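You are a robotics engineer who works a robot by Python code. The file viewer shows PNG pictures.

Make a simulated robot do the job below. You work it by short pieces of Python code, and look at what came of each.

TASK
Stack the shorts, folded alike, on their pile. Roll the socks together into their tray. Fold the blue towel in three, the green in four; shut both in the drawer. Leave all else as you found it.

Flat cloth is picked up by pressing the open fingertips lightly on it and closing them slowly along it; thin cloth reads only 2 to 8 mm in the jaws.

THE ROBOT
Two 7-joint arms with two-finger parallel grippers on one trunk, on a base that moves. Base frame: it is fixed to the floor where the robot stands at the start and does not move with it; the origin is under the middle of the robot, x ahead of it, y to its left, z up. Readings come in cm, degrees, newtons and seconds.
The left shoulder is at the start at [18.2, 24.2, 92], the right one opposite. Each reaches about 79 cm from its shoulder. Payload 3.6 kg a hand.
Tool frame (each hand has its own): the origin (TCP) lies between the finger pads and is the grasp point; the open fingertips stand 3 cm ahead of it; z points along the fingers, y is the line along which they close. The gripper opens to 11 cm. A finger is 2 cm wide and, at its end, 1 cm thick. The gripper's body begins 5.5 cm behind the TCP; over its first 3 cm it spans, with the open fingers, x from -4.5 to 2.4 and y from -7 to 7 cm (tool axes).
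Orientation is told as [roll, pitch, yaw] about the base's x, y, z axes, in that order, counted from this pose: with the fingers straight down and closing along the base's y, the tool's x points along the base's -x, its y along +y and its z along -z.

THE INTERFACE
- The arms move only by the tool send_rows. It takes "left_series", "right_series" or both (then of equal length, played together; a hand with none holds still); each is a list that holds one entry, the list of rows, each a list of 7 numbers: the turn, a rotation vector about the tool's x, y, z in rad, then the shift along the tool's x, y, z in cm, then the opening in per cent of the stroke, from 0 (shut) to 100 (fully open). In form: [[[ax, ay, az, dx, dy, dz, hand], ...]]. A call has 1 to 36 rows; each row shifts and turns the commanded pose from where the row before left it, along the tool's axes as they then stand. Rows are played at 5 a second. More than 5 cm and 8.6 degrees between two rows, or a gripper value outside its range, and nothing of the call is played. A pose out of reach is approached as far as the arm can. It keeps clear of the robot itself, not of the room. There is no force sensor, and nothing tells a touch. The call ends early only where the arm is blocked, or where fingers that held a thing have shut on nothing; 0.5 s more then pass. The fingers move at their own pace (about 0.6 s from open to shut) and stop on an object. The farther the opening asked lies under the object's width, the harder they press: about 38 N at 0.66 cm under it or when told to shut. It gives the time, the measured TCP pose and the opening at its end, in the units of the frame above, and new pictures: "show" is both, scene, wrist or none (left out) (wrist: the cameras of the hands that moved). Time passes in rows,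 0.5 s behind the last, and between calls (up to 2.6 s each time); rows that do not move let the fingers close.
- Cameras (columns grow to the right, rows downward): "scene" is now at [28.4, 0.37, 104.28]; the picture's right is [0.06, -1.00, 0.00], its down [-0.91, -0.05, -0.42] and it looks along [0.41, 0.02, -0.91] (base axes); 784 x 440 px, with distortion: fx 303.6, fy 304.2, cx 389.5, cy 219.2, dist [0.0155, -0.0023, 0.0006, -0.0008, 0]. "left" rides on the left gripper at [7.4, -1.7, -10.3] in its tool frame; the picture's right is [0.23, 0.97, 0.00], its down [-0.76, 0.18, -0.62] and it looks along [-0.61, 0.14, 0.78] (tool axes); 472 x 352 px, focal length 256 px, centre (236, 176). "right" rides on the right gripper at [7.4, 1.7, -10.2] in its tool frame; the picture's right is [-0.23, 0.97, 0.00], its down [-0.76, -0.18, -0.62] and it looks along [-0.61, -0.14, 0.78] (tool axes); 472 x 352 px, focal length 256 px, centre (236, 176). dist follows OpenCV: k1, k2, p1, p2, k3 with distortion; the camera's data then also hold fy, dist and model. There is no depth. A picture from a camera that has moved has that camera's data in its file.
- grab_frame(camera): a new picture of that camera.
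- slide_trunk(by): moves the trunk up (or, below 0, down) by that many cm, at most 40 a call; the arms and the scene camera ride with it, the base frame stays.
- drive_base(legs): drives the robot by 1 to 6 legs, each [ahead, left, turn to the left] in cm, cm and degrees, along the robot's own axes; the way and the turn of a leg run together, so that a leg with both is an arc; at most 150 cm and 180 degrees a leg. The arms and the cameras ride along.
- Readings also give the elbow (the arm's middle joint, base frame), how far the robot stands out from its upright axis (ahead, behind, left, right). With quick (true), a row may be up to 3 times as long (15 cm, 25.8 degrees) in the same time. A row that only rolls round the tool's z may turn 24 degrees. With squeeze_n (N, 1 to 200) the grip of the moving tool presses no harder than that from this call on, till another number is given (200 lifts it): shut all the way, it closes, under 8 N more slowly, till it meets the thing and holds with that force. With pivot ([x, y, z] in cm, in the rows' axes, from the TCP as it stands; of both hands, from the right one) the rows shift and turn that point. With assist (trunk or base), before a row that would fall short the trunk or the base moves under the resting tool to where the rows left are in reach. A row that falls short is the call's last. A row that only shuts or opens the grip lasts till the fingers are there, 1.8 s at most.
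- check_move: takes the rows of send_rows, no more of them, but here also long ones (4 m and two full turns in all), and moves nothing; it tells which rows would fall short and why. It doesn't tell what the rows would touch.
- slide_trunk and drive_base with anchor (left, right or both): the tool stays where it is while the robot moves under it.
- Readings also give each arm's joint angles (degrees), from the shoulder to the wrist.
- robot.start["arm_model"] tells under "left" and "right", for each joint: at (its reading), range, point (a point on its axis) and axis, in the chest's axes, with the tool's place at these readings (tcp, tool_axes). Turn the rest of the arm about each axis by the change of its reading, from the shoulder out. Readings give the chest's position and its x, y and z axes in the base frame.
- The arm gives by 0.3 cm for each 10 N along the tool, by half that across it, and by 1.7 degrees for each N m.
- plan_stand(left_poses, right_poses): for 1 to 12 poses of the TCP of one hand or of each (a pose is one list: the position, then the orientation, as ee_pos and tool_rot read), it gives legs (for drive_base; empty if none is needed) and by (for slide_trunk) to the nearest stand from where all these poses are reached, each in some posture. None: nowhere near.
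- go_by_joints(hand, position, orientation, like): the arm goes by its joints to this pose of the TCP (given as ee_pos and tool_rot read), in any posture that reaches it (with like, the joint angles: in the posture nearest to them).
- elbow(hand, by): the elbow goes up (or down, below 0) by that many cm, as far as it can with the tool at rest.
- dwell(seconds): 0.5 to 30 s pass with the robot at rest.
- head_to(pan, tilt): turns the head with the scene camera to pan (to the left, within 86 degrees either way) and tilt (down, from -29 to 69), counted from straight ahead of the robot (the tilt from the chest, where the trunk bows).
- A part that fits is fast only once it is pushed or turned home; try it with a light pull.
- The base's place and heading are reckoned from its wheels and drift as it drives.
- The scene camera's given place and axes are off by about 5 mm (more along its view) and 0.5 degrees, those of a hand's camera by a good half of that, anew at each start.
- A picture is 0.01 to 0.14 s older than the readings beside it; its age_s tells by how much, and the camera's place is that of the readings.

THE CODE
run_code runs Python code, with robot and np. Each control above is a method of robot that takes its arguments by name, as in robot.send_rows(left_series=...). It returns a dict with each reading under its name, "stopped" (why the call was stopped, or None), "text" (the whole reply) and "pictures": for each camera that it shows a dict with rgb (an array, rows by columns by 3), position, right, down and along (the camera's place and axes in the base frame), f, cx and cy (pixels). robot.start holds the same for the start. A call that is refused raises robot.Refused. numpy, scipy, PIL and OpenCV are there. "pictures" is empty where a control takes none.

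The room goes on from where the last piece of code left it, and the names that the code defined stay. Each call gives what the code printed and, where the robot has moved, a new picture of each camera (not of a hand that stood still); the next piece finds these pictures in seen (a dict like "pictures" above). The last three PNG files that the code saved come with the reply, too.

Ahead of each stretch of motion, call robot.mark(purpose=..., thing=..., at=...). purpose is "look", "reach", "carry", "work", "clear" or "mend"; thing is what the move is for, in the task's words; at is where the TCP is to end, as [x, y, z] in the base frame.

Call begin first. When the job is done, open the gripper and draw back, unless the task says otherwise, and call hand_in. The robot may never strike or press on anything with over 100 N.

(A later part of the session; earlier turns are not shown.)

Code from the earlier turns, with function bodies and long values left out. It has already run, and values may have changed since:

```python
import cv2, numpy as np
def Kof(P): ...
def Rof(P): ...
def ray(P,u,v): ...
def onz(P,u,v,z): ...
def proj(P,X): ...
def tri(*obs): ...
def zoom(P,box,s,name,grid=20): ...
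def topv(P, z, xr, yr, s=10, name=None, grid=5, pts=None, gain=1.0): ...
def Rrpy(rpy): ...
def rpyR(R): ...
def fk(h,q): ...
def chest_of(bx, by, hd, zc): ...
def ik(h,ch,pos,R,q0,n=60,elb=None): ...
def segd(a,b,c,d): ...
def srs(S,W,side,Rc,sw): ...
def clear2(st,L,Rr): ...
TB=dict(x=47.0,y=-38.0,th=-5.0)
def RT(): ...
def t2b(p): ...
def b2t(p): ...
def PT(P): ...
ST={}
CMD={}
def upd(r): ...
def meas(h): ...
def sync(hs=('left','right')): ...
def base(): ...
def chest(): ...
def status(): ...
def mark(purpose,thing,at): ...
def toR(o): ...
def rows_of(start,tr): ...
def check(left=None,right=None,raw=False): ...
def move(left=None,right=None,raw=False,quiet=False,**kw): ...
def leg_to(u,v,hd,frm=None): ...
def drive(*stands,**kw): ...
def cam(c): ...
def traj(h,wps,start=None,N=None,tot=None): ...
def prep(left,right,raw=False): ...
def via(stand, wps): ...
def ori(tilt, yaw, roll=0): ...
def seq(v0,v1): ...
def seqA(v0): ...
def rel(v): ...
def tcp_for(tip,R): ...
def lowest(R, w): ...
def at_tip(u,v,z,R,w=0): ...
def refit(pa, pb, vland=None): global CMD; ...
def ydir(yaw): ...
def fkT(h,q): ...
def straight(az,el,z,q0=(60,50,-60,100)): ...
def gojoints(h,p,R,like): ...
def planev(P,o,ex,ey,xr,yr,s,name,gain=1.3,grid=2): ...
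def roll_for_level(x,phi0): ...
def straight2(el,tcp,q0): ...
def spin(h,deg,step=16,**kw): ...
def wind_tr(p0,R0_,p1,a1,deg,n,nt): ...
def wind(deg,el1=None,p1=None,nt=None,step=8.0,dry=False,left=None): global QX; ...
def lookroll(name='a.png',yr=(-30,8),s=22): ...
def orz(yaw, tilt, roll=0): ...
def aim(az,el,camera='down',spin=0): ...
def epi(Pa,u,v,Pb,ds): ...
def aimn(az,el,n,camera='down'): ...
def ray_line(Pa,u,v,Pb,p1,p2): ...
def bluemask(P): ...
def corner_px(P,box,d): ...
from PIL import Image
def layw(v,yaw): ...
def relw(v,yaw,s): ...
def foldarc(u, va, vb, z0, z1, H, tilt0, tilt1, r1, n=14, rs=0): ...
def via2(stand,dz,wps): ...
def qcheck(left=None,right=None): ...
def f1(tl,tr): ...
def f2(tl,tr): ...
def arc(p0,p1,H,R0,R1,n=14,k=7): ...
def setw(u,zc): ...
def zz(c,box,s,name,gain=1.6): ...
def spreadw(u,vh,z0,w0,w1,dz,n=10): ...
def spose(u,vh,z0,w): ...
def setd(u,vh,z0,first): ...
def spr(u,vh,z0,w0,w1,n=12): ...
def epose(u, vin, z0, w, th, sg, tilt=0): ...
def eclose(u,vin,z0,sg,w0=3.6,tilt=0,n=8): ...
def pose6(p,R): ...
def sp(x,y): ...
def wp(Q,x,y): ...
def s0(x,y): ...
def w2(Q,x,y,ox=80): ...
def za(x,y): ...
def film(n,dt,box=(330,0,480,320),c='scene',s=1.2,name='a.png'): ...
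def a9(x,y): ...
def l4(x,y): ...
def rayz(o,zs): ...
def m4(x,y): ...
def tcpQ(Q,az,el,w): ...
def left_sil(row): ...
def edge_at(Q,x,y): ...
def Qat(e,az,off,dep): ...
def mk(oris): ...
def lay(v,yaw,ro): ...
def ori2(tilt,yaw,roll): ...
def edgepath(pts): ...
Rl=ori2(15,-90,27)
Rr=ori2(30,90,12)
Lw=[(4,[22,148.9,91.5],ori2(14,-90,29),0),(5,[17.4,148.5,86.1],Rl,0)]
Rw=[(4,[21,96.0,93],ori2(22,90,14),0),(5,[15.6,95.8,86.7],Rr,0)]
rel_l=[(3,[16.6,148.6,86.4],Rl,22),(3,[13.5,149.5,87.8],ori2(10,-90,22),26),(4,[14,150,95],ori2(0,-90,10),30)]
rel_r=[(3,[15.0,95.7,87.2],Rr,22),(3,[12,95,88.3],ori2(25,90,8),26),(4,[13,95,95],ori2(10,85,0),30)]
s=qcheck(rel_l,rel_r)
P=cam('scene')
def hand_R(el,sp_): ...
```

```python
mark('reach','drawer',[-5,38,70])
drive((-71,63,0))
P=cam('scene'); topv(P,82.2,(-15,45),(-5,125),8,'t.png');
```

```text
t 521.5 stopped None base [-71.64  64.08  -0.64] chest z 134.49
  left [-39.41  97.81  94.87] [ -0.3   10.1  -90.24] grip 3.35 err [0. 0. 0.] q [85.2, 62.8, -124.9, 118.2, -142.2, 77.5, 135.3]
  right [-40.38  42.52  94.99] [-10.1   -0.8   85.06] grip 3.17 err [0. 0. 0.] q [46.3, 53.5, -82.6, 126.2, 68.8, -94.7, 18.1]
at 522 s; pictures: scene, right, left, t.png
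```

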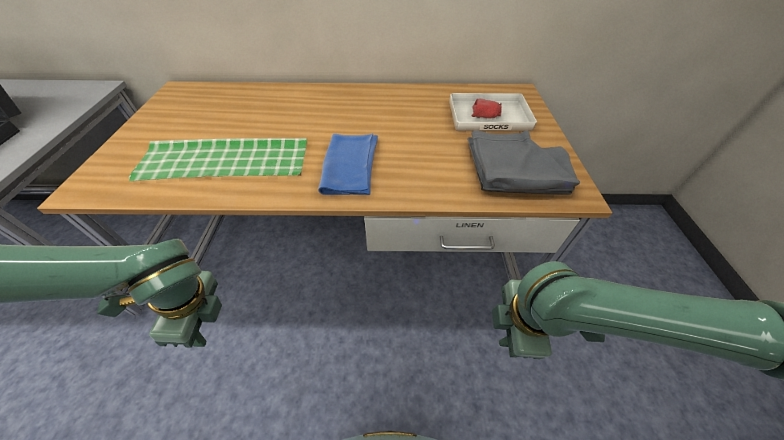

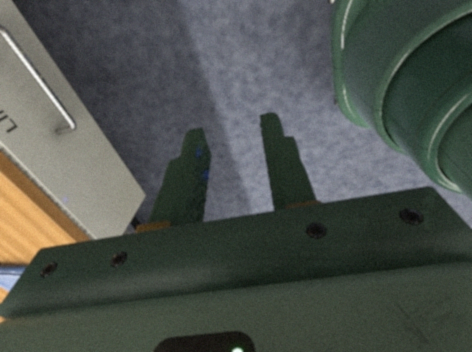

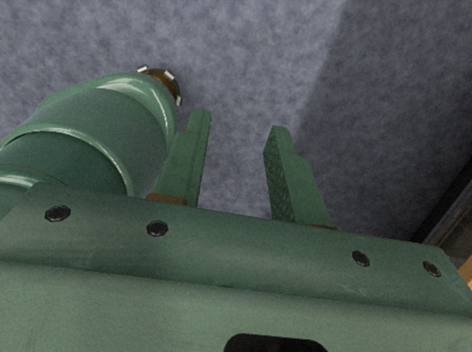

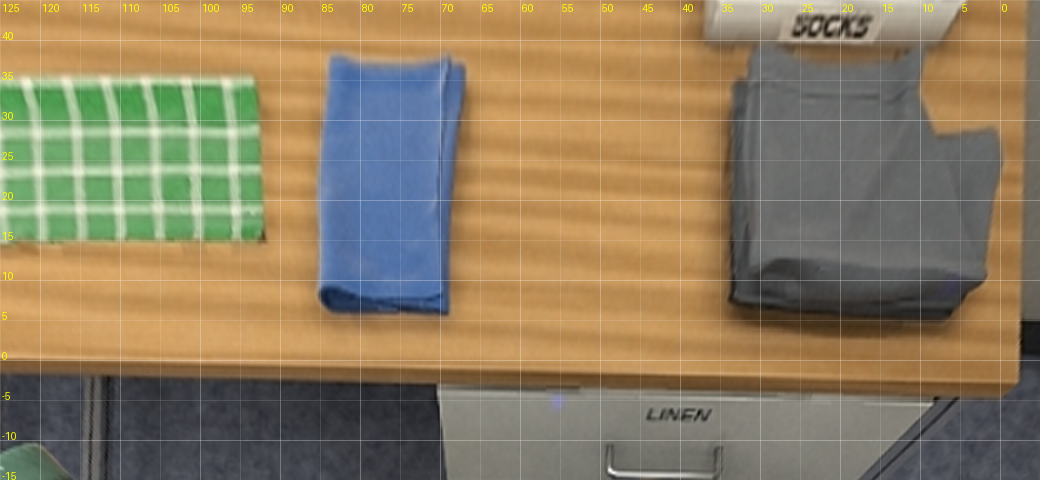

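```python
P=zz('scene',(350,190,630,270),4,'a.png',1.3); zz(P,(25,185,125,225),8,'b.png',1.2); PR=zz('right',(0,0,200,240),3,'right.png',1.8);
```

```text
at 522 s; pictures: a.png, b.png, right.png
```

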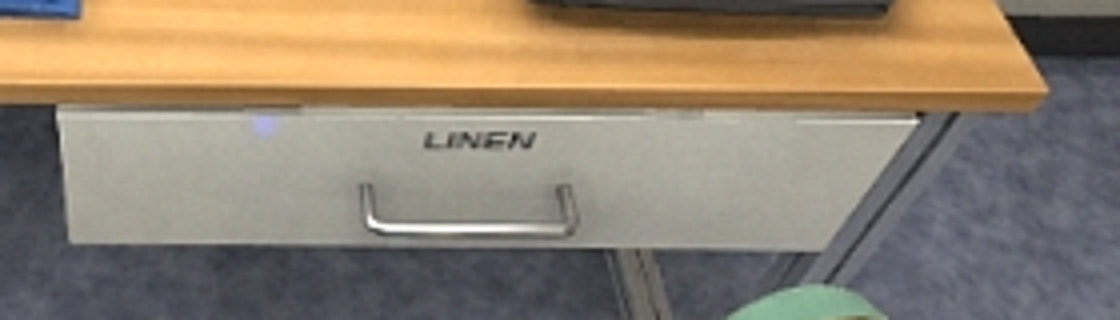

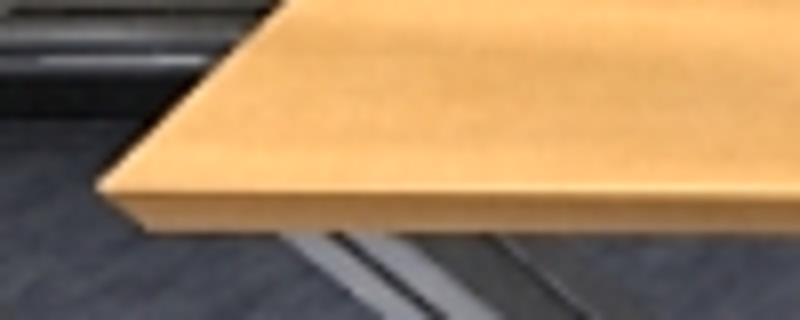

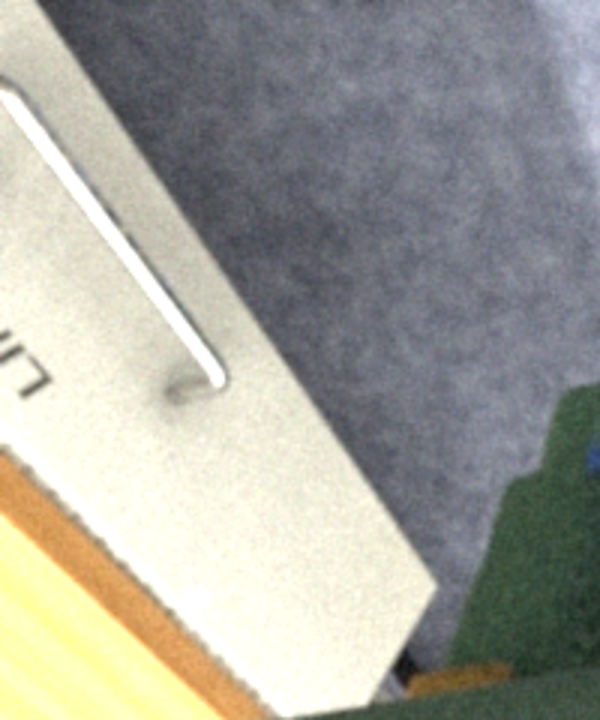

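```python
A=onz(P,25+93/8-0.5,185+190/8-0.5,82.2); B=onz(P,350+1049/4-0.5,190+91/4-0.5,82.2); print(A,B)
refit(A[:2],B[:2],(B[:2],0.0))
P=cam('scene'); PR=cam('right'); status()
def a4(x,y): return (P,350+x/4-0.5,190+y/4-0.5)
def onu(o,u0):
    d=ray(*o); return o[0]['position']+d*(u0-o[0]['position'][0])/d[0]
for nm,xy in[('post L',(366,188)),('post R',(565,190)),('front TL',(57,111)),('front TR',(920,122)),('front BL',(70,242)),('front BR',(824,250))]: print(nm,onu(a4(*xy),0.0))
print('bar L',tri(a4(376,228),(PR,218/3-0.5,380/3-0.5)),'post L',tri(a4(366,188),(PR,175/3-0.5,393/3-0.5)),'BL',tri(a4(70,242),(PR,437/3-0.5,585/3-0.5)))
```

```text
[  1.36 166.06  82.2 ] [-2.69 -2.22 82.2 ]
{'x': 42.03627620067843, 'y': -38.29104379614617, 'th': -8.73889162240306}
t 521.5 stopped None base [-70.52  64.62   0.74] chest z 134.49
  left [-39.11  99.11  94.87] [ -0.3   10.1  -88.86] grip 3.35 err [-0.  0.  0.] q [85.2, 62.8, -124.9, 118.2, -142.2, 77.5, 135.3]
  right [-38.75  43.81  94.99] [-10.1   -0.8   86.44] grip 3.17 err [-0.  0.  0.] q [46.3, 53.5, -82.6, 126.2, 68.8, -94.7, 18.1]
post L [-0.   48.26 69.68]
post R [ 0.   32.04 69.63]
front TL [ 0.   72.93 79.11]
front TR [ 0.    7.6  78.57]
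front BL [ 0.   72.93 61.56]
front BR [ 0.    7.61 61.32]
bar L (array([-5.49, 48.16, 72.57]), [0.4812853899880468, 0.4812853899880487]) post L (array([-1.38, 48.47, 72.1 ]), [0.4156856940052461, 0.4156856940052503]) BL (array([-0.6 , 72.56, 63.45]), [0.6048242512934293, 0.6048242512934257])
at 522 s; pictures: none, as the robot has not moved
```

```python
upd(robot.slide_trunk(by=-24)); sync()
RH=ori(78,90)
Rw=[(10,[-14,40.2,73.3],RH,45)]
s=qcheck(None,Rw+[(3,[-5.5,40.2,71.5]),(10,[-42,40.2,71.5])]); print(s); status()
if 'every row' in s: move(right=Rw)
P2=cam('scene'); PR2=zz('right',(0,0,472,352),2,'right.png',1.3);
```

```text
every row is in reach
t 525.0 stopped None base [-70.51  64.63   0.74] chest z 110.58
  left [-39.1   99.06  71.  ] [ -0.4   10.4  -88.96] grip 3.35 err [0. 0. 0.] q [48.8, 73.3, -77.2, 130.2, -162.0, 95.9, 124.6]
  right [-38.78  43.74  71.06] [-10.    -0.9   86.44] grip 3.17 err [0. 0. 0.] q [40.4, 56.3, -73.8, 137.1, 62.8, -103.4, 23.6]
t 528.1 stopped None base [-70.51  64.63   0.74] chest z 110.53
  left [-39.06  99.05  70.91] [ -0.4   10.4  -88.96] grip 3.35 err [ 0.04 -0.01 -0.09] q [48.8, 73.3, -77.3, 130.1, -162.0, 95.9, 124.6]
  right [-13.96  40.11  73.25] [-77.9   -0.1   90.04] grip 4.97 err [ 0.04 -0.09 -0.05] q [40.5, 47.2, -72.4, 100.4, -30.2, -63.8, 35.3]
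at 528 s; pictures: scene, right, left, right.png
```

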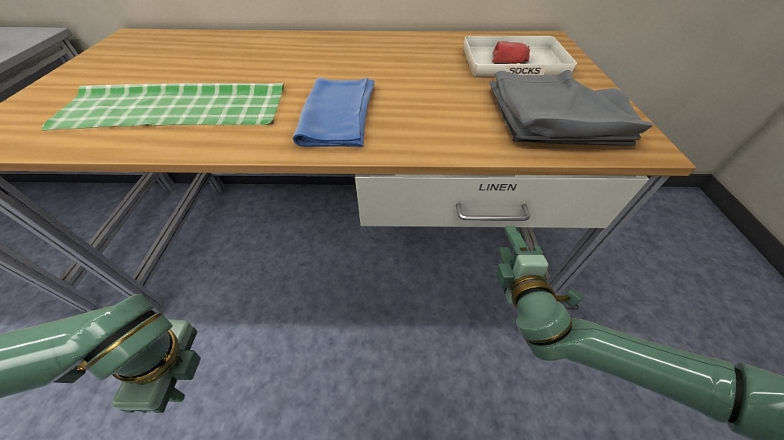

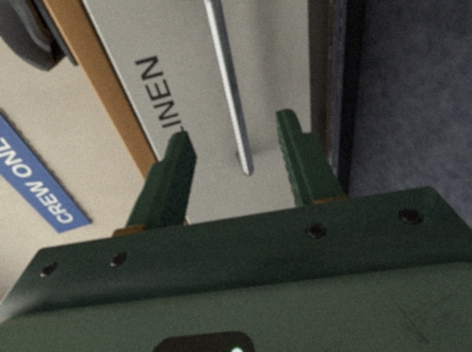

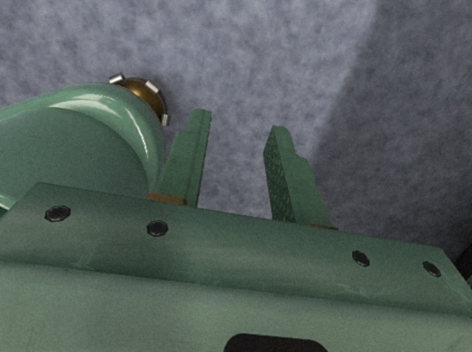

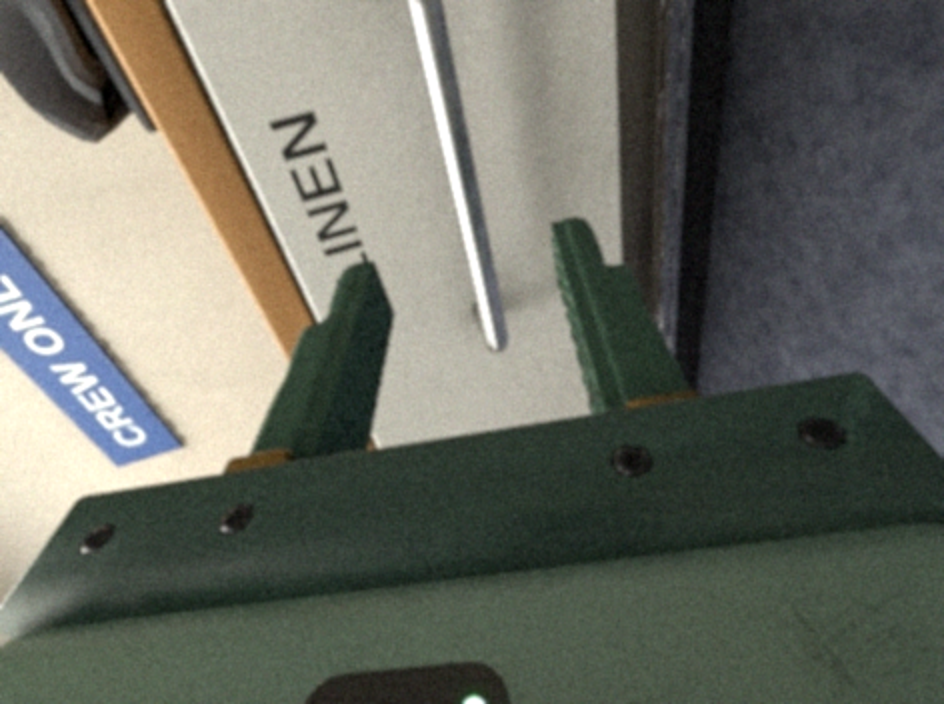

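```python
zz(P2,(440,180,560,240),8,'a.png',1.2)
def r2(x,y): return (PR2,x/2-0.5,y/2-0.5)
print('bar L',tri((P2,461,217),r2(496,342)),'post L',tri((P2,458.3,204.5),r2(482,311)))
print('old+new',tri((PR,218/3-0.5,380/3-0.5),r2(496,342)),tri((PR,175/3-0.5,393/3-0.5),r2(482,311)))
for u0 in(-4,-5,-6): print(u0,onu(r2(496,342),u0),onu(r2(456,150),u0),onu(r2(428,10),u0),onu((P2,492,218.3),u0))
```

```text
bar L (array([-4.76, 48.08, 71.49]), [0.541620201646193, 0.541620201646205]) post L (array([-1.12, 48.33, 71.58]), [0.35244621927766234, 0.35244621927766434])
old+new (array([-3.85, 48.27, 71.74]), [0.03456127417342511, 0.0345612741734464]) (array([-0.42, 48.45, 71.76]), [0.011590426380898099, 0.011590426380894588])
-4 [-4.   48.12 71.77] [-4.  38.7 71.4] [-4.   34.13 71.18] [-4.   40.59 69.55]
-5 [-5.   47.36 71.87] [-5.   38.41 71.51] [-5.   34.06 71.31] [-5.   41.1  70.72]
-6 [-6.   46.61 71.96] [-6.   38.12 71.63] [-6.   34.   71.43] [-6.   41.61 71.9 ]
at 528 s; pictures: a.png
```

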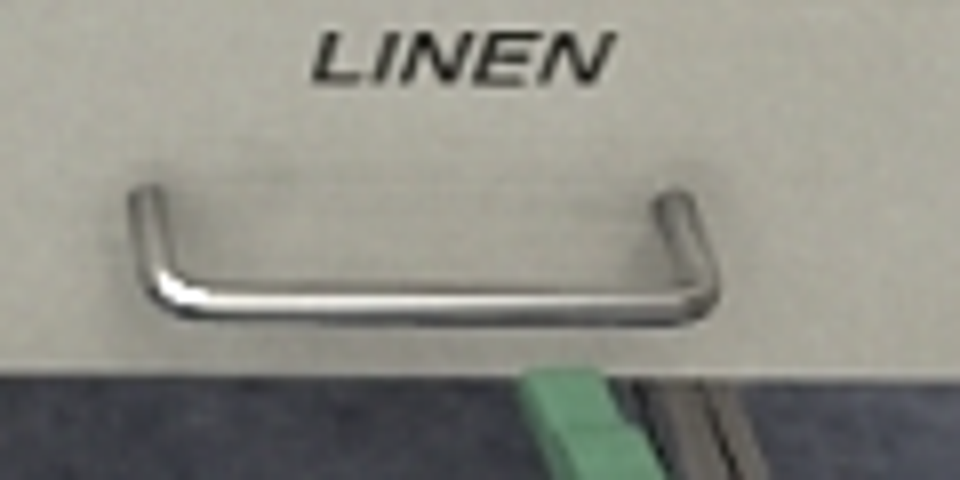

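```python
mark('reach','drawer',[-5.3,40.2,71.6])
move(right=[(5,[-5.3,40.2,71.65],RH,35)],quiet=True)
move(right=[(3,None,None,0),(3,None,None,0)],squeeze_n=25)
```

```text
t 531.6 stopped None base [-70.51  64.63   0.74] chest z 110.53
  left [-39.08  99.04  70.91] [ -0.4   10.4  -88.96] grip 3.35 err [ 0.02 -0.02 -0.09] q [48.8, 73.2, -77.3, 130.1, -162.0, 95.9, 124.6]
  right [-5.25 40.07 71.67] [-78.2   -0.5   89.84] grip 1.19 err [ 0.05 -0.13  0.02] q [50.2, 37.3, -74.2, 78.8, -33.9, -51.5, 37.9]
at 532 s; pictures: scene, right
```

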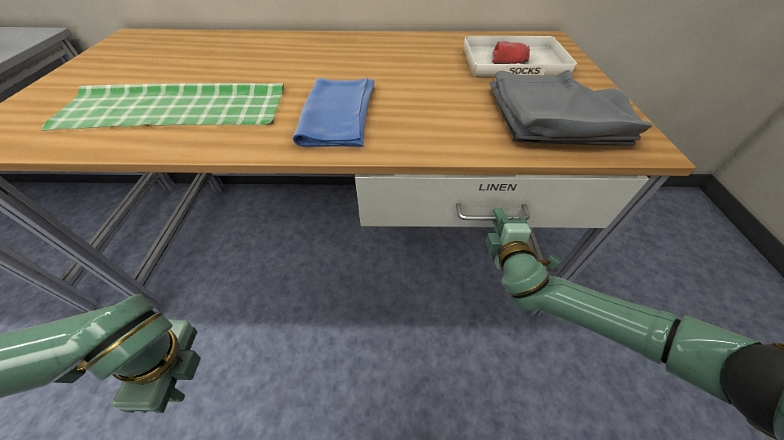

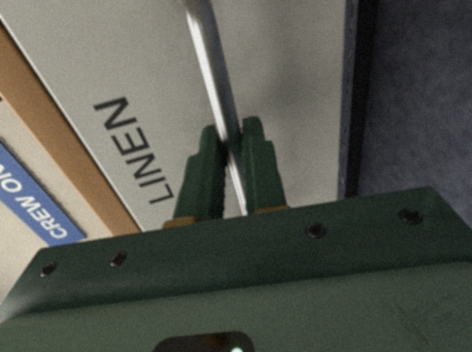

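```python
mark('work','drawer',[-38,40.2,71.6])
move(right=[(4,[-8,40.2,71.65],None,0),(12,[-28,40.2,71.65],None,0)])
```

```text
t 535.4 stopped None base [-70.51  64.63   0.74] chest z 110.51
  left [-39.04  99.    70.93] [ -0.5   10.4  -88.96] grip 3.35 err [ 0.06 -0.06 -0.07] q [48.8, 73.2, -77.3, 130.1, -162.0, 95.9, 124.6]
  right [-28.02  39.92  71.34] [-77.6   -0.5   89.44] grip 1.19 err [-0.02 -0.28 -0.31] q [23.1, 54.2, -75.6, 115.0, -39.3, -80.9, 45.6]
at 535 s; pictures: scene, right
```

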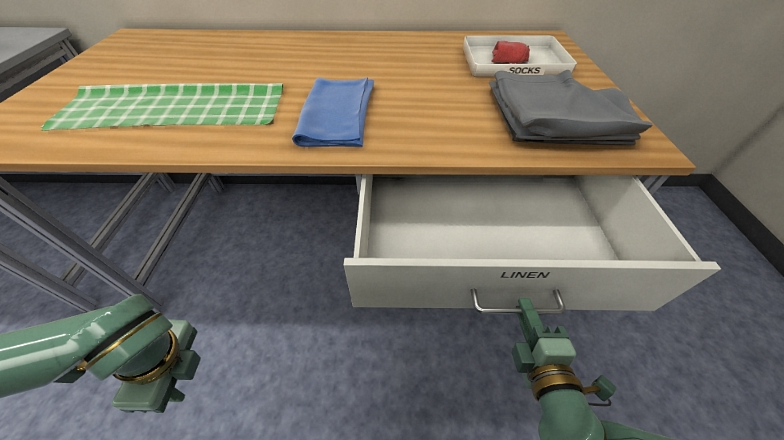

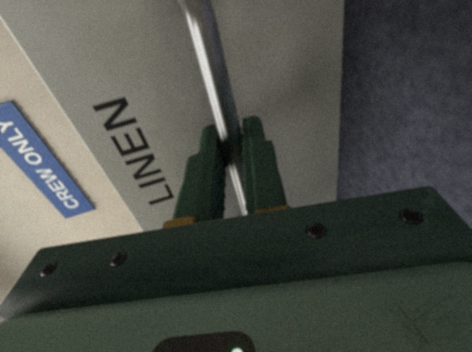

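```python
P=zz('scene',(330,155,730,320),3,'a.png',1.5)
for z in(63,64): print(z,[onz(P,x,y,z).round(1) for x,y in[(372,180),(574,178),(620,258),(470,178)]])
print([onz(P,x,y,79.3).round(1) for x,y in[(345,259),(345,265),(720,268),(712,261),(356,257),(362,257),(700,260),(692,260)]])
```

```text
63 [array([16.2, 70.4, 63. ]), array([17.5, 10. , 63. ]), array([-10.6,   9.8,  63. ]), array([17.3, 41. , 63. ])]
64 [array([15.1, 70.3, 64. ]), array([16.4, 10.9, 64. ]), array([-11.3,  10.7,  64. ]), array([16.2, 41.4, 64. ])]
[array([-21.9,  72.7,  79.3]), array([-23.1,  72.6,  79.3]), array([-23. ,   8.3,  79.3]), array([-21.7,   8.7,  79.3]), array([-21.5,  70.8,  79.3]), array([-21.5,  69.7,  79.3]), array([-21.5,  10.6,  79.3]), array([-21.5,  12. ,  79.3])]
at 535 s; pictures: a.png
```

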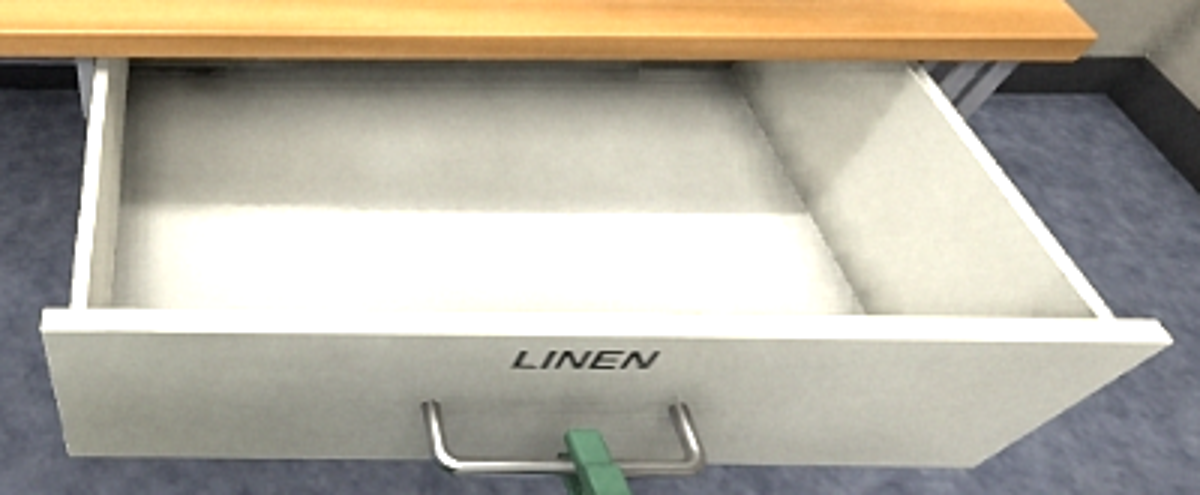

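```python
move(right=[(8,[-35,39.8,71.2],None,0)])
for uu in(-37,-39):
    e=meas('right')[0]-CMD['right'][0]
    if e[0]>0.3 or ST['right_grip_width']<1.0: break
    move(right=[(3,[uu,39.75,71.15],None,0)])
```

```text
t 537.3 stopped None base [-70.51  64.63   0.74] chest z 110.54
  left [-39.06  99.07  70.89] [ -0.5   10.4  -88.96] grip 3.35 err [ 0.04  0.01 -0.11] q [48.8, 73.2, -77.3, 130.0, -162.0, 95.8, 124.6]
  right [-34.84  39.82  71.25] [-78.2   -0.8   89.44] grip 1.19 err [0.16 0.02 0.05] q [13.2, 56.2, -76.7, 118.9, -46.3, -88.3, 50.8]
t 538.4 stopped None base [-70.51  64.63   0.74] chest z 110.53
  left [-39.06  99.07  70.9 ] [ -0.4   10.4  -88.96] grip 3.35 err [ 0.04  0.01 -0.1 ] q [48.8, 73.2, -77.3, 130.1, -162.0, 95.8, 124.6]
  right [-36.79  39.81  71.2 ] [-78.3   -0.8   89.44] grip 1.19 err [0.21 0.06 0.05] q [10.5, 56.6, -77.2, 119.5, -48.3, -90.4, 52.3]
t 539.4 stopped None base [-70.51  64.63   0.74] chest z 110.52
  left [-39.06  99.07  70.9 ] [ -0.4   10.4  -88.96] grip 3.35 err [ 0.04  0.01 -0.1 ] q [48.8, 73.3, -77.3, 130.1, -162.0, 95.9, 124.6]
  right [-38.85  39.82  71.19] [-78.3   -0.8   89.54] grip 1.19 err [0.15 0.07 0.04] q [9.0, 57.0, -79.5, 120.0, -49.4, -93.8, 54.4]
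at 539 s; pictures: scene, right
```

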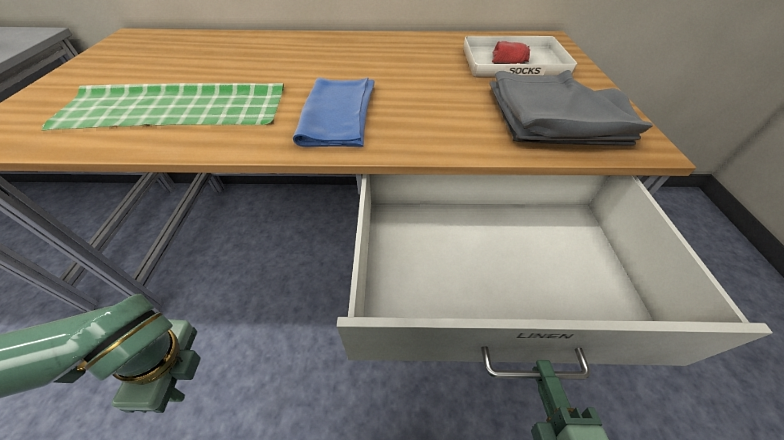

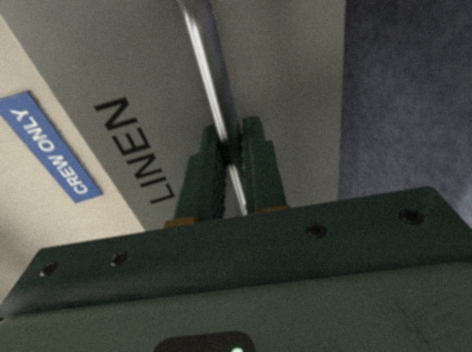

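```python
print(qcheck(None,[(3,[-43.5,39.75,71.15],None,0)]))
for uu in(-40.5,-42,-43.3):
    e=meas('right')[0]-CMD['right'][0]
    if e[0]>0.4 or ST['right_grip_width']<1.0: break
    move(right=[(2,[uu,39.75,71.15],None,0)])
```

```text
every row is in reach
t 540.2 stopped None base [-70.51  64.63   0.74] chest z 110.52
  left [-39.07  99.06  70.91] [ -0.4   10.4  -88.96] grip 3.35 err [ 0.03  0.   -0.09] q [48.8, 73.3, -77.3, 130.1, -162.0, 95.9, 124.6]
  right [-40.35  39.81  71.15] [-78.3   -0.8   89.54] grip 1.19 err [0.15 0.06 0.  ] q [6.9, 57.1, -79.9, 120.1, -50.8, -95.4, 55.5]
t 540.8 stopped None base [-70.48  64.63   0.74] chest z 110.5
  left [-38.97  99.08  70.85] [ -0.5   10.4  -88.96] grip 3.35 err [ 0.13  0.02 -0.15] q [48.8, 73.3, -77.3, 130.1, -162.0, 95.9, 124.6]
  right [-41.26  39.81  71.16] [-78.3   -0.8   89.54] grip 1.19 err [0.74 0.06 0.01] q [5.3, 57.1, -80.0, 120.1, -52.0, -96.7, 56.4]
at 541 s; pictures: scene, right
```

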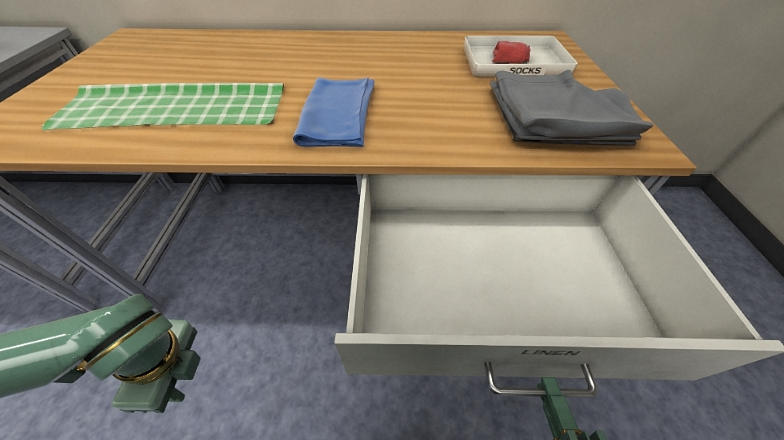

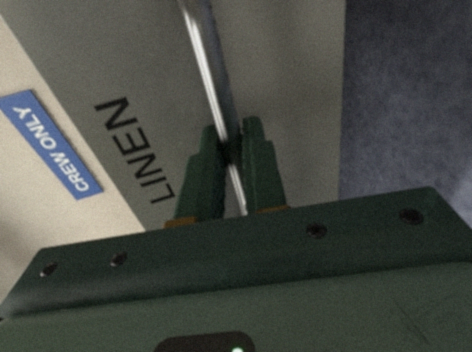

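```python
Rw=[(1,[-41.3,39.8,71.15],None,0),(3,[-41.6,39.8,71.2],None,40),(3,[-46,39.5,73],ori(72,90),42),(9,[-42,36,85],ori(10,90),45)]
s=qcheck(None,Rw); print(s)
if 'every row' in s:
    mark('clear','drawer',[-42,36,97])
    move(right=Rw,squeeze_n=200,quiet=True)
    upd(robot.slide_trunk(by=12)); sync(); status()
q,e1,e2,pts=ik('left',chest(),[-27,79,96],ori(0,0),[75,28,-60,95,95,-125,100]); print(q,e1,e2)
```

```text
right hand would fall short: row 10, 11, 12, 13, 14, 15, 16 (row 10: joint 4 at its end (1 is at the shoulder); short by 0.8 cm and 4.0 degrees
[  94.32   37.37  -69.8   119.58  141.32 -135.05  130.91] 0.009309176854029195 0.013294726040643953
at 541 s; pictures: scene
```

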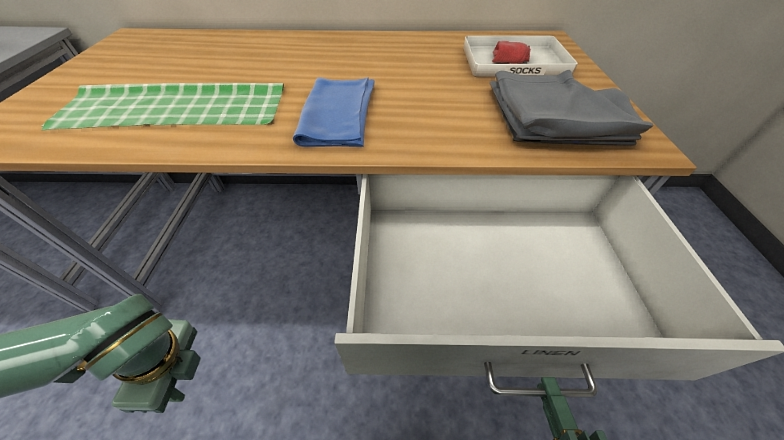

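```python
Rw=[(1,[-41.3,39.8,71.15],None,0),(3,[-41.6,39.8,71.2],None,40),(3,[-46,39.5,72],None,42)]
s=qcheck(None,Rw); print(s)
if 'every row' in s:
    mark('clear','drawer',[-38,36,95])
    move(right=Rw,squeeze_n=200,quiet=True)
    upd(robot.slide_trunk(by=15)); sync(); status()
    Rw=[(10,[-37,36,95],ori(8,90),45)]
    s=qcheck(None,Rw); print(s)
    if 'every row' in s: move(right=Rw)
q,e1,e2,pts=ik('left',chest(),[-27,79,96],ori(0,0),[75,28,-60,95,95,-125,100]); print(q,e1,e2)
```

```text
every row is in reach
t 545.0 stopped None base [-70.51  64.63   0.74] chest z 125.38
  left [-39.01  99.09  85.81] [ -0.5    9.9  -89.06] grip 3.35 err [0. 0. 0.] q [31.2, 65.8, -58.6, 121.4, -163.3, 103.8, 111.1]
  right [-45.85  39.44  86.87] [-78.1    0.3   89.74] grip 4.68 err [0. 0. 0.] q [-27.6, 51.0, -48.5, 121.6, -67.5, -74.1, 44.3]
right hand would fall short: row 5, 6, 7, 8, 9, 10 (row 5: joint 4 at its end (1 is at the shoulder); short by 1.1 cm and 6.0 degrees
[  61.2    32.33  -65.26  105.42  108.29 -126.6   108.4 ] 0.0024803081845742587 0.00417971552936908
at 545 s; pictures: scene, right, left
```

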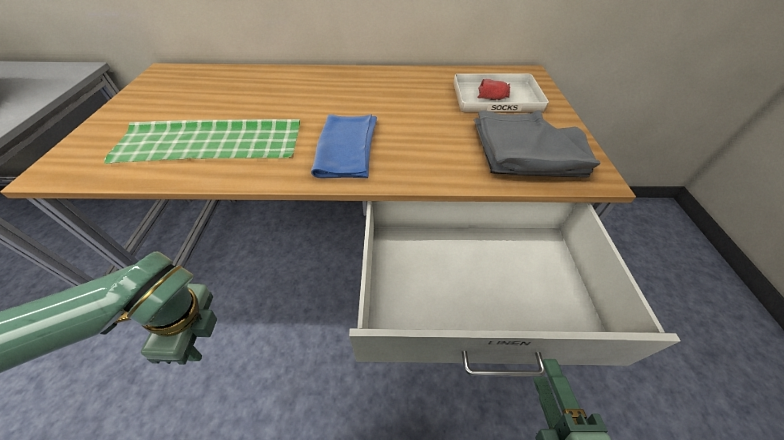

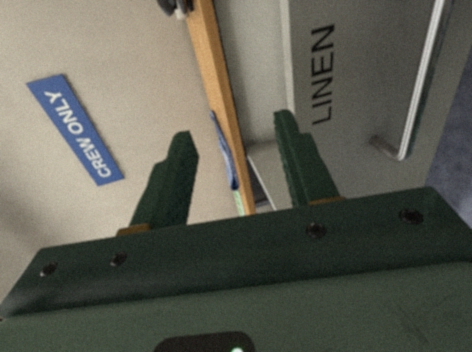

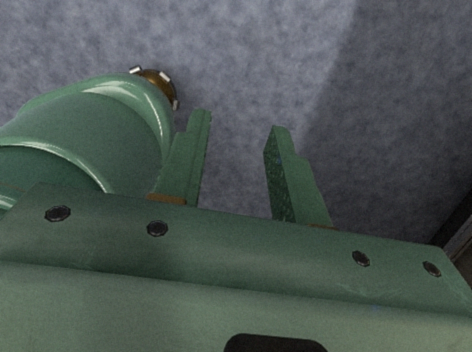

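```python
mark('reach','blue towel',[9,79.5,92])
Rw=[(5,[-32,38,89],ori(55,90),45),(7,[-36.5,36,92],ori(3,90),47)]
s=qcheck(None,Rw); print(s)
if 'every row' in s: move(right=Rw,quiet=True)
mark('reach','green towel',[24.5,122.5,93])
q,e1,e2,pts=ik('left',chest(),[-24,79,93],ori(0,0),[60,30,-65,100,100,-125,100]); print(q,e1,e2)
gojoints('left',[-24,79,93],ori(0,0),q);
```

```text
every row is in reach
[  58.45   28.51  -63.48   95.34  100.75 -122.21   98.43] 0.000507877197541632 0.0012302933909568033
t 554.1 stopped None base [-70.51  64.63   0.74] chest z 125.5
  left [-24.03  78.95  92.96] [-0.1  -0.1  -0.06] grip 3.35 err [-0.03 -0.05 -0.04] q [57.8, 28.3, -62.6, 95.7, 100.7, -123.1, 98.8]
  right [-36.55  35.99  92.04] [-3.2  -0.1  90.14] grip 5.0 err [-0.05 -0.01  0.04] q [27.2, 61.1, -42.2, 128.8, 92.9, -112.5, 0.6]
at 554 s; pictures: scene, right, left
```

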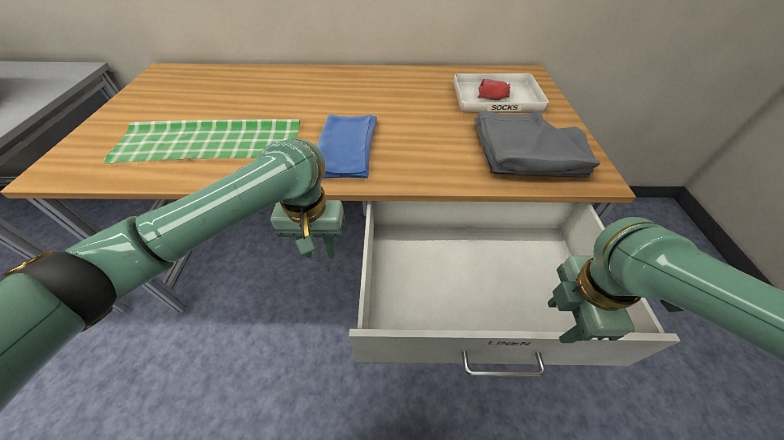

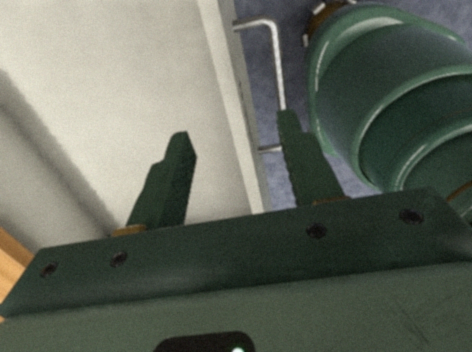

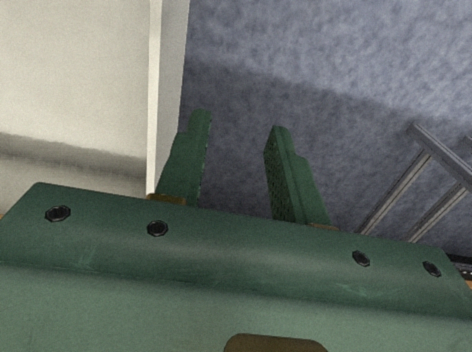

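```python
Pd=cam('scene'); PRd=cam('right'); PLd=cam('left')
mark('reach','green towel',[24.5,122.5,93])
drive((-66,105,0),(-23,108,0))
P=cam('scene'); topv(P,82.5,(-8,45),(55,172),9,'t.png');
```

```text
t 561.5 stopped None base [-23.12 107.94  -0.66] chest z 125.46
  left [ 24.17 121.58  93.05] [-0.1  -0.1  -1.06] grip 3.35 err [0. 0. 0.] q [57.9, 28.4, -62.6, 95.7, 100.8, -123.2, 98.8]
  right [10.82 78.8  92.  ] [-3.2  -0.1  89.04] grip 5.0 err [0. 0. 0.] q [27.2, 61.0, -42.2, 128.8, 92.8, -112.5, 0.6]
at 562 s; pictures: scene, right, left, t.png
```

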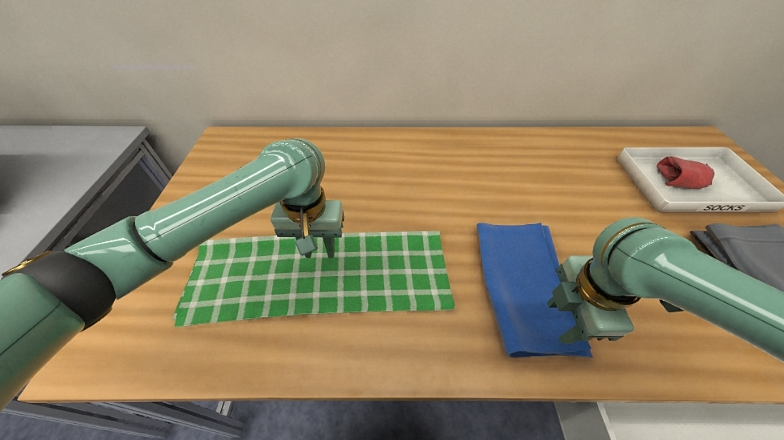

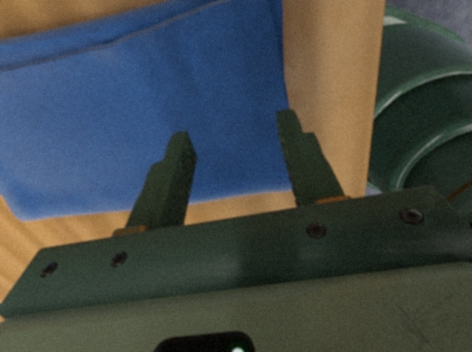

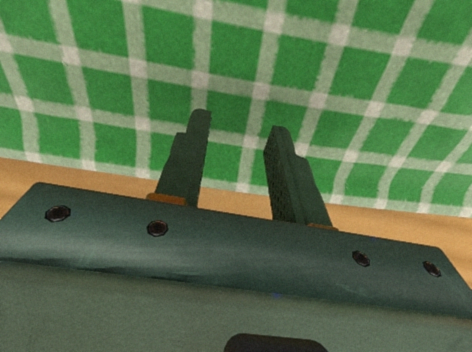

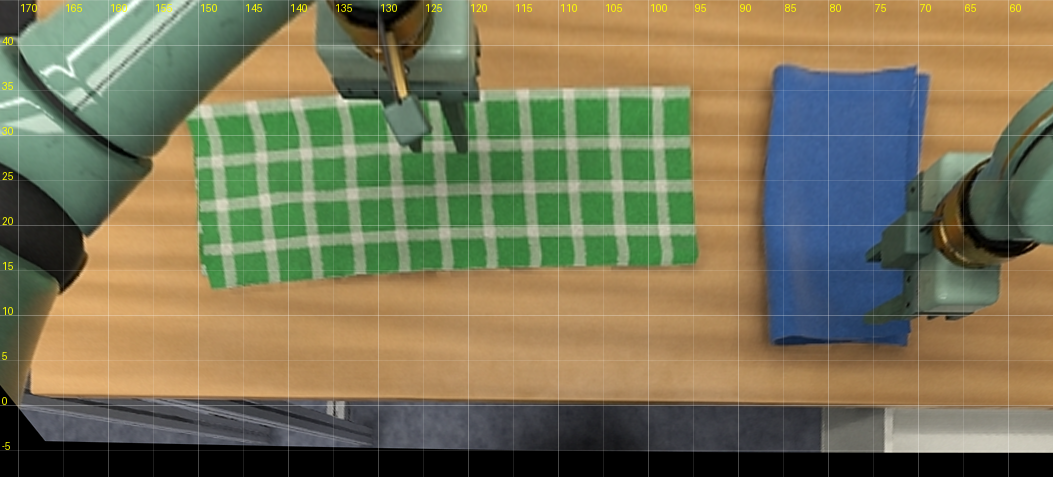

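```python
Q=cam('left'); topv(Q,82.55,(12,38),(108,138),30,'left.png',grid=1,gain=1.2)
Q=cam('right'); topv(Q,83.1,(0,22),(66,94),32,'right.png',grid=1,gain=1.5);
```

```text
at 562 s; pictures: left.png, right.png
```

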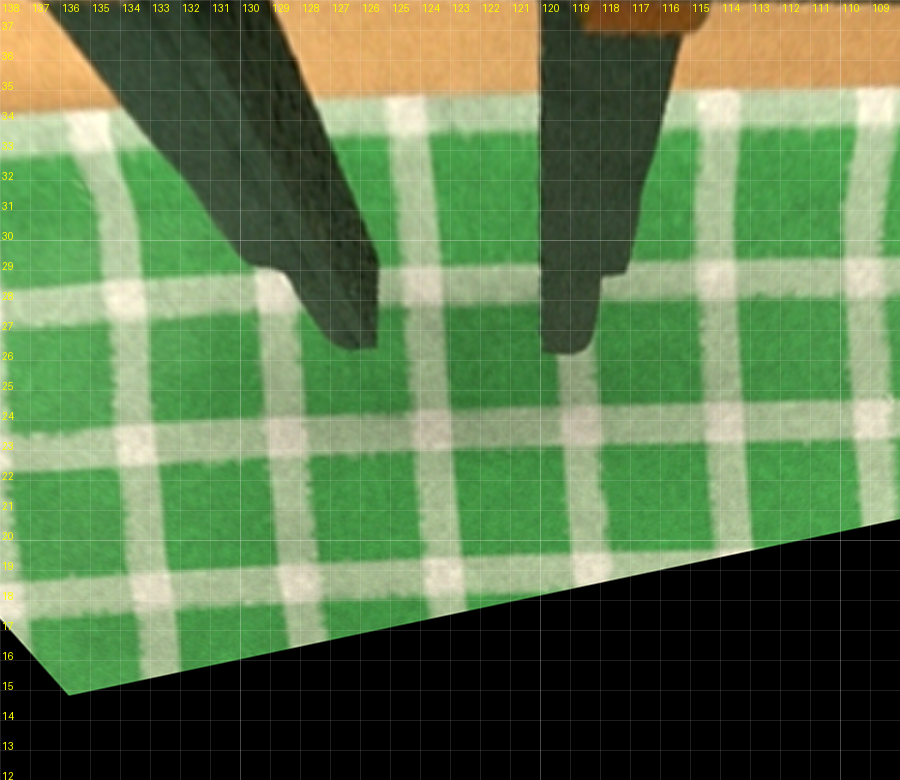

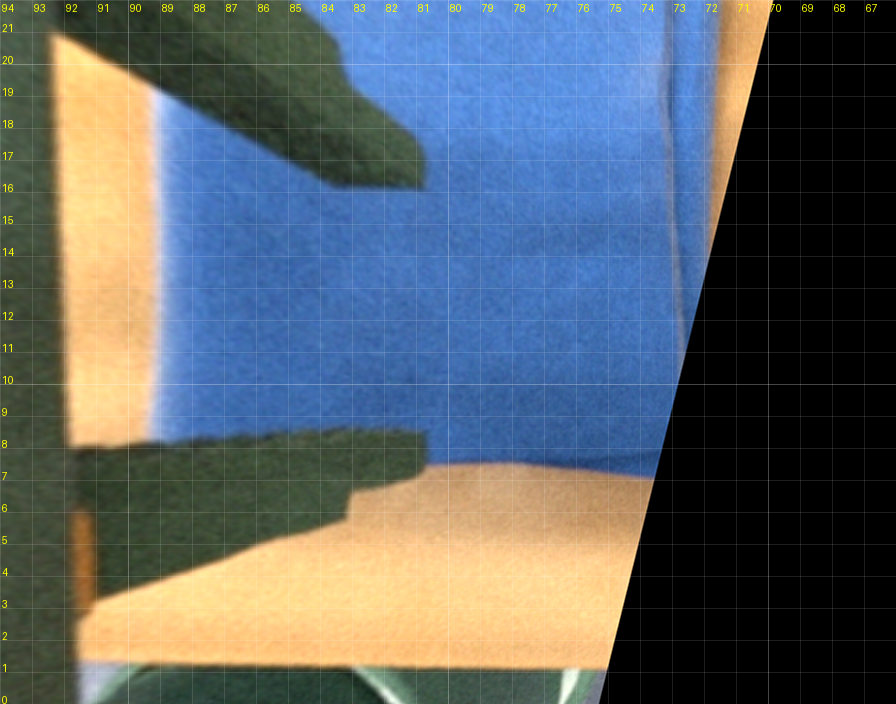

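```python
def bpose(w,th,z0,uin=11.8,v=80.3):
    s_,c_=np.sin(np.radians(th)),np.cos(np.radians(th))
    return [uin-w/2*c_-3*s_,v,z0-w/2*s_-3*(1-c_)],ori(th,90),w/11*100
pb,Rb,gb=bpose(4.9,7.8,86.1)
Lw=[(4,[24.5,123.1,86.6],ori(0,3.5),45),(3,[24.5,123.1,85.0],None,45)]
Rw=[(4,[pb[0],pb[1],pb[2]+1.8],Rb,gb),(3,pb,Rb,gb)]
s=qcheck(Lw,Rw); print(s)
if 'every row' in s: move(left=Lw,right=Rw)
zz('left',(100,20,380,230),2.5,'left.png',1.3); zz('right',(100,20,380,230),2.5,'right.png',1.7);
```

```text
every row is in reach
t 563.3 stopped None base [-23.15 107.95  -0.66] chest z 125.48
  left [ 24.52 123.13  85.33] [ 0.1  -0.1   3.64] grip 4.97 err [0.02 0.03 0.33] q [49.9, 26.9, -61.4, 87.0, 86.3, -111.0, 89.5]
  right [ 8.96 80.37 85.98] [-8.3  -0.2  89.94] grip 5.0 err [-0.01  0.07  0.24] q [16.3, 57.8, -44.5, 127.8, 70.8, -100.1, -4.6]
at 563 s; pictures: scene, right, left, left.png, right.png
```

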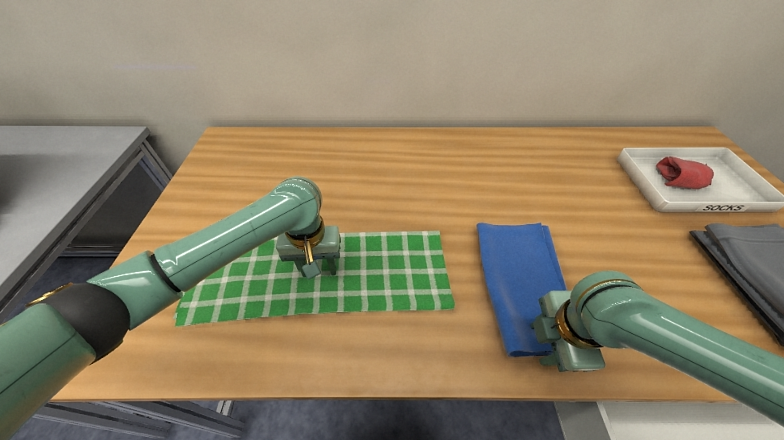

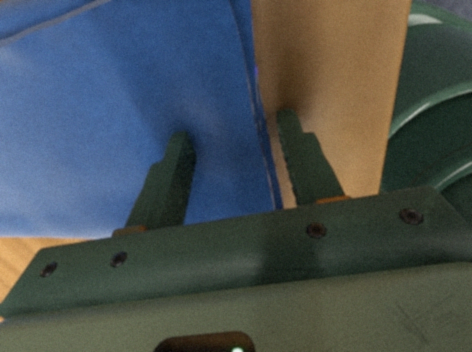

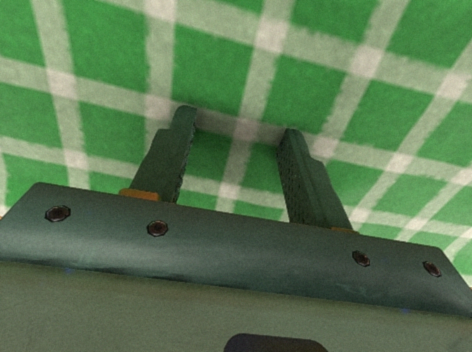

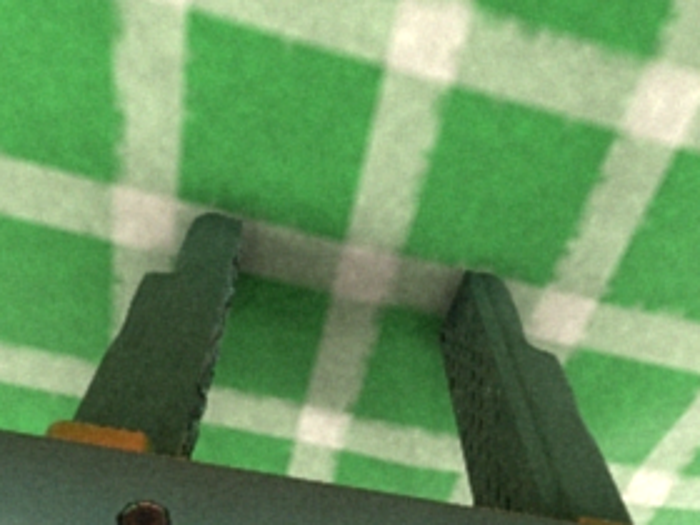

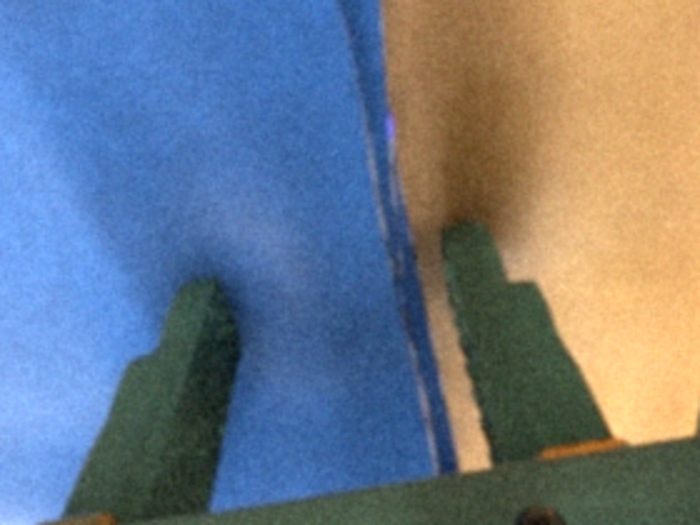

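```python
Lw=[(2,[24.5,123.1,84.75],None,45),(10,None,None,0),(2,None,None,0)]
Rw=[(2,*bpose(4.9,9.3,85.95))]+[(2.5,*bpose(w_,t_,85.97)) for w_,t_ in[(4.0,10.5),(3.1,12),(2.2,14),(1.3,15)]]+[(2,None,None,0)]
s=qcheck(Lw,Rw); print(s)
if 'every row' in s:
    mark('work','green towel',[24.5,123.1,85])
    move(left=Lw,right=Rw)
zz('left',(60,0,420,230),2.5,'left.png',1.3); zz('right',(60,0,420,230),2.5,'right.png',1.7);
```

```text
every row is in reach
t 566.4 stopped None base [-23.15 107.95  -0.66] chest z 125.49
  left [ 24.51 123.07  85.32] [-0.1  -0.4   3.54] grip 0.5 err [ 0.01 -0.03  0.57] q [49.8, 26.9, -61.4, 87.0, 86.0, -110.7, 89.3]
  right [10.28 80.36 86.18] [-15.4   -0.3   90.24] grip 1.22 err [-0.11  0.06  0.48] q [13.8, 58.3, -43.6, 128.9, 61.1, -93.8, -6.3]
at 566 s; pictures: scene, right, left, left.png, right.png
```

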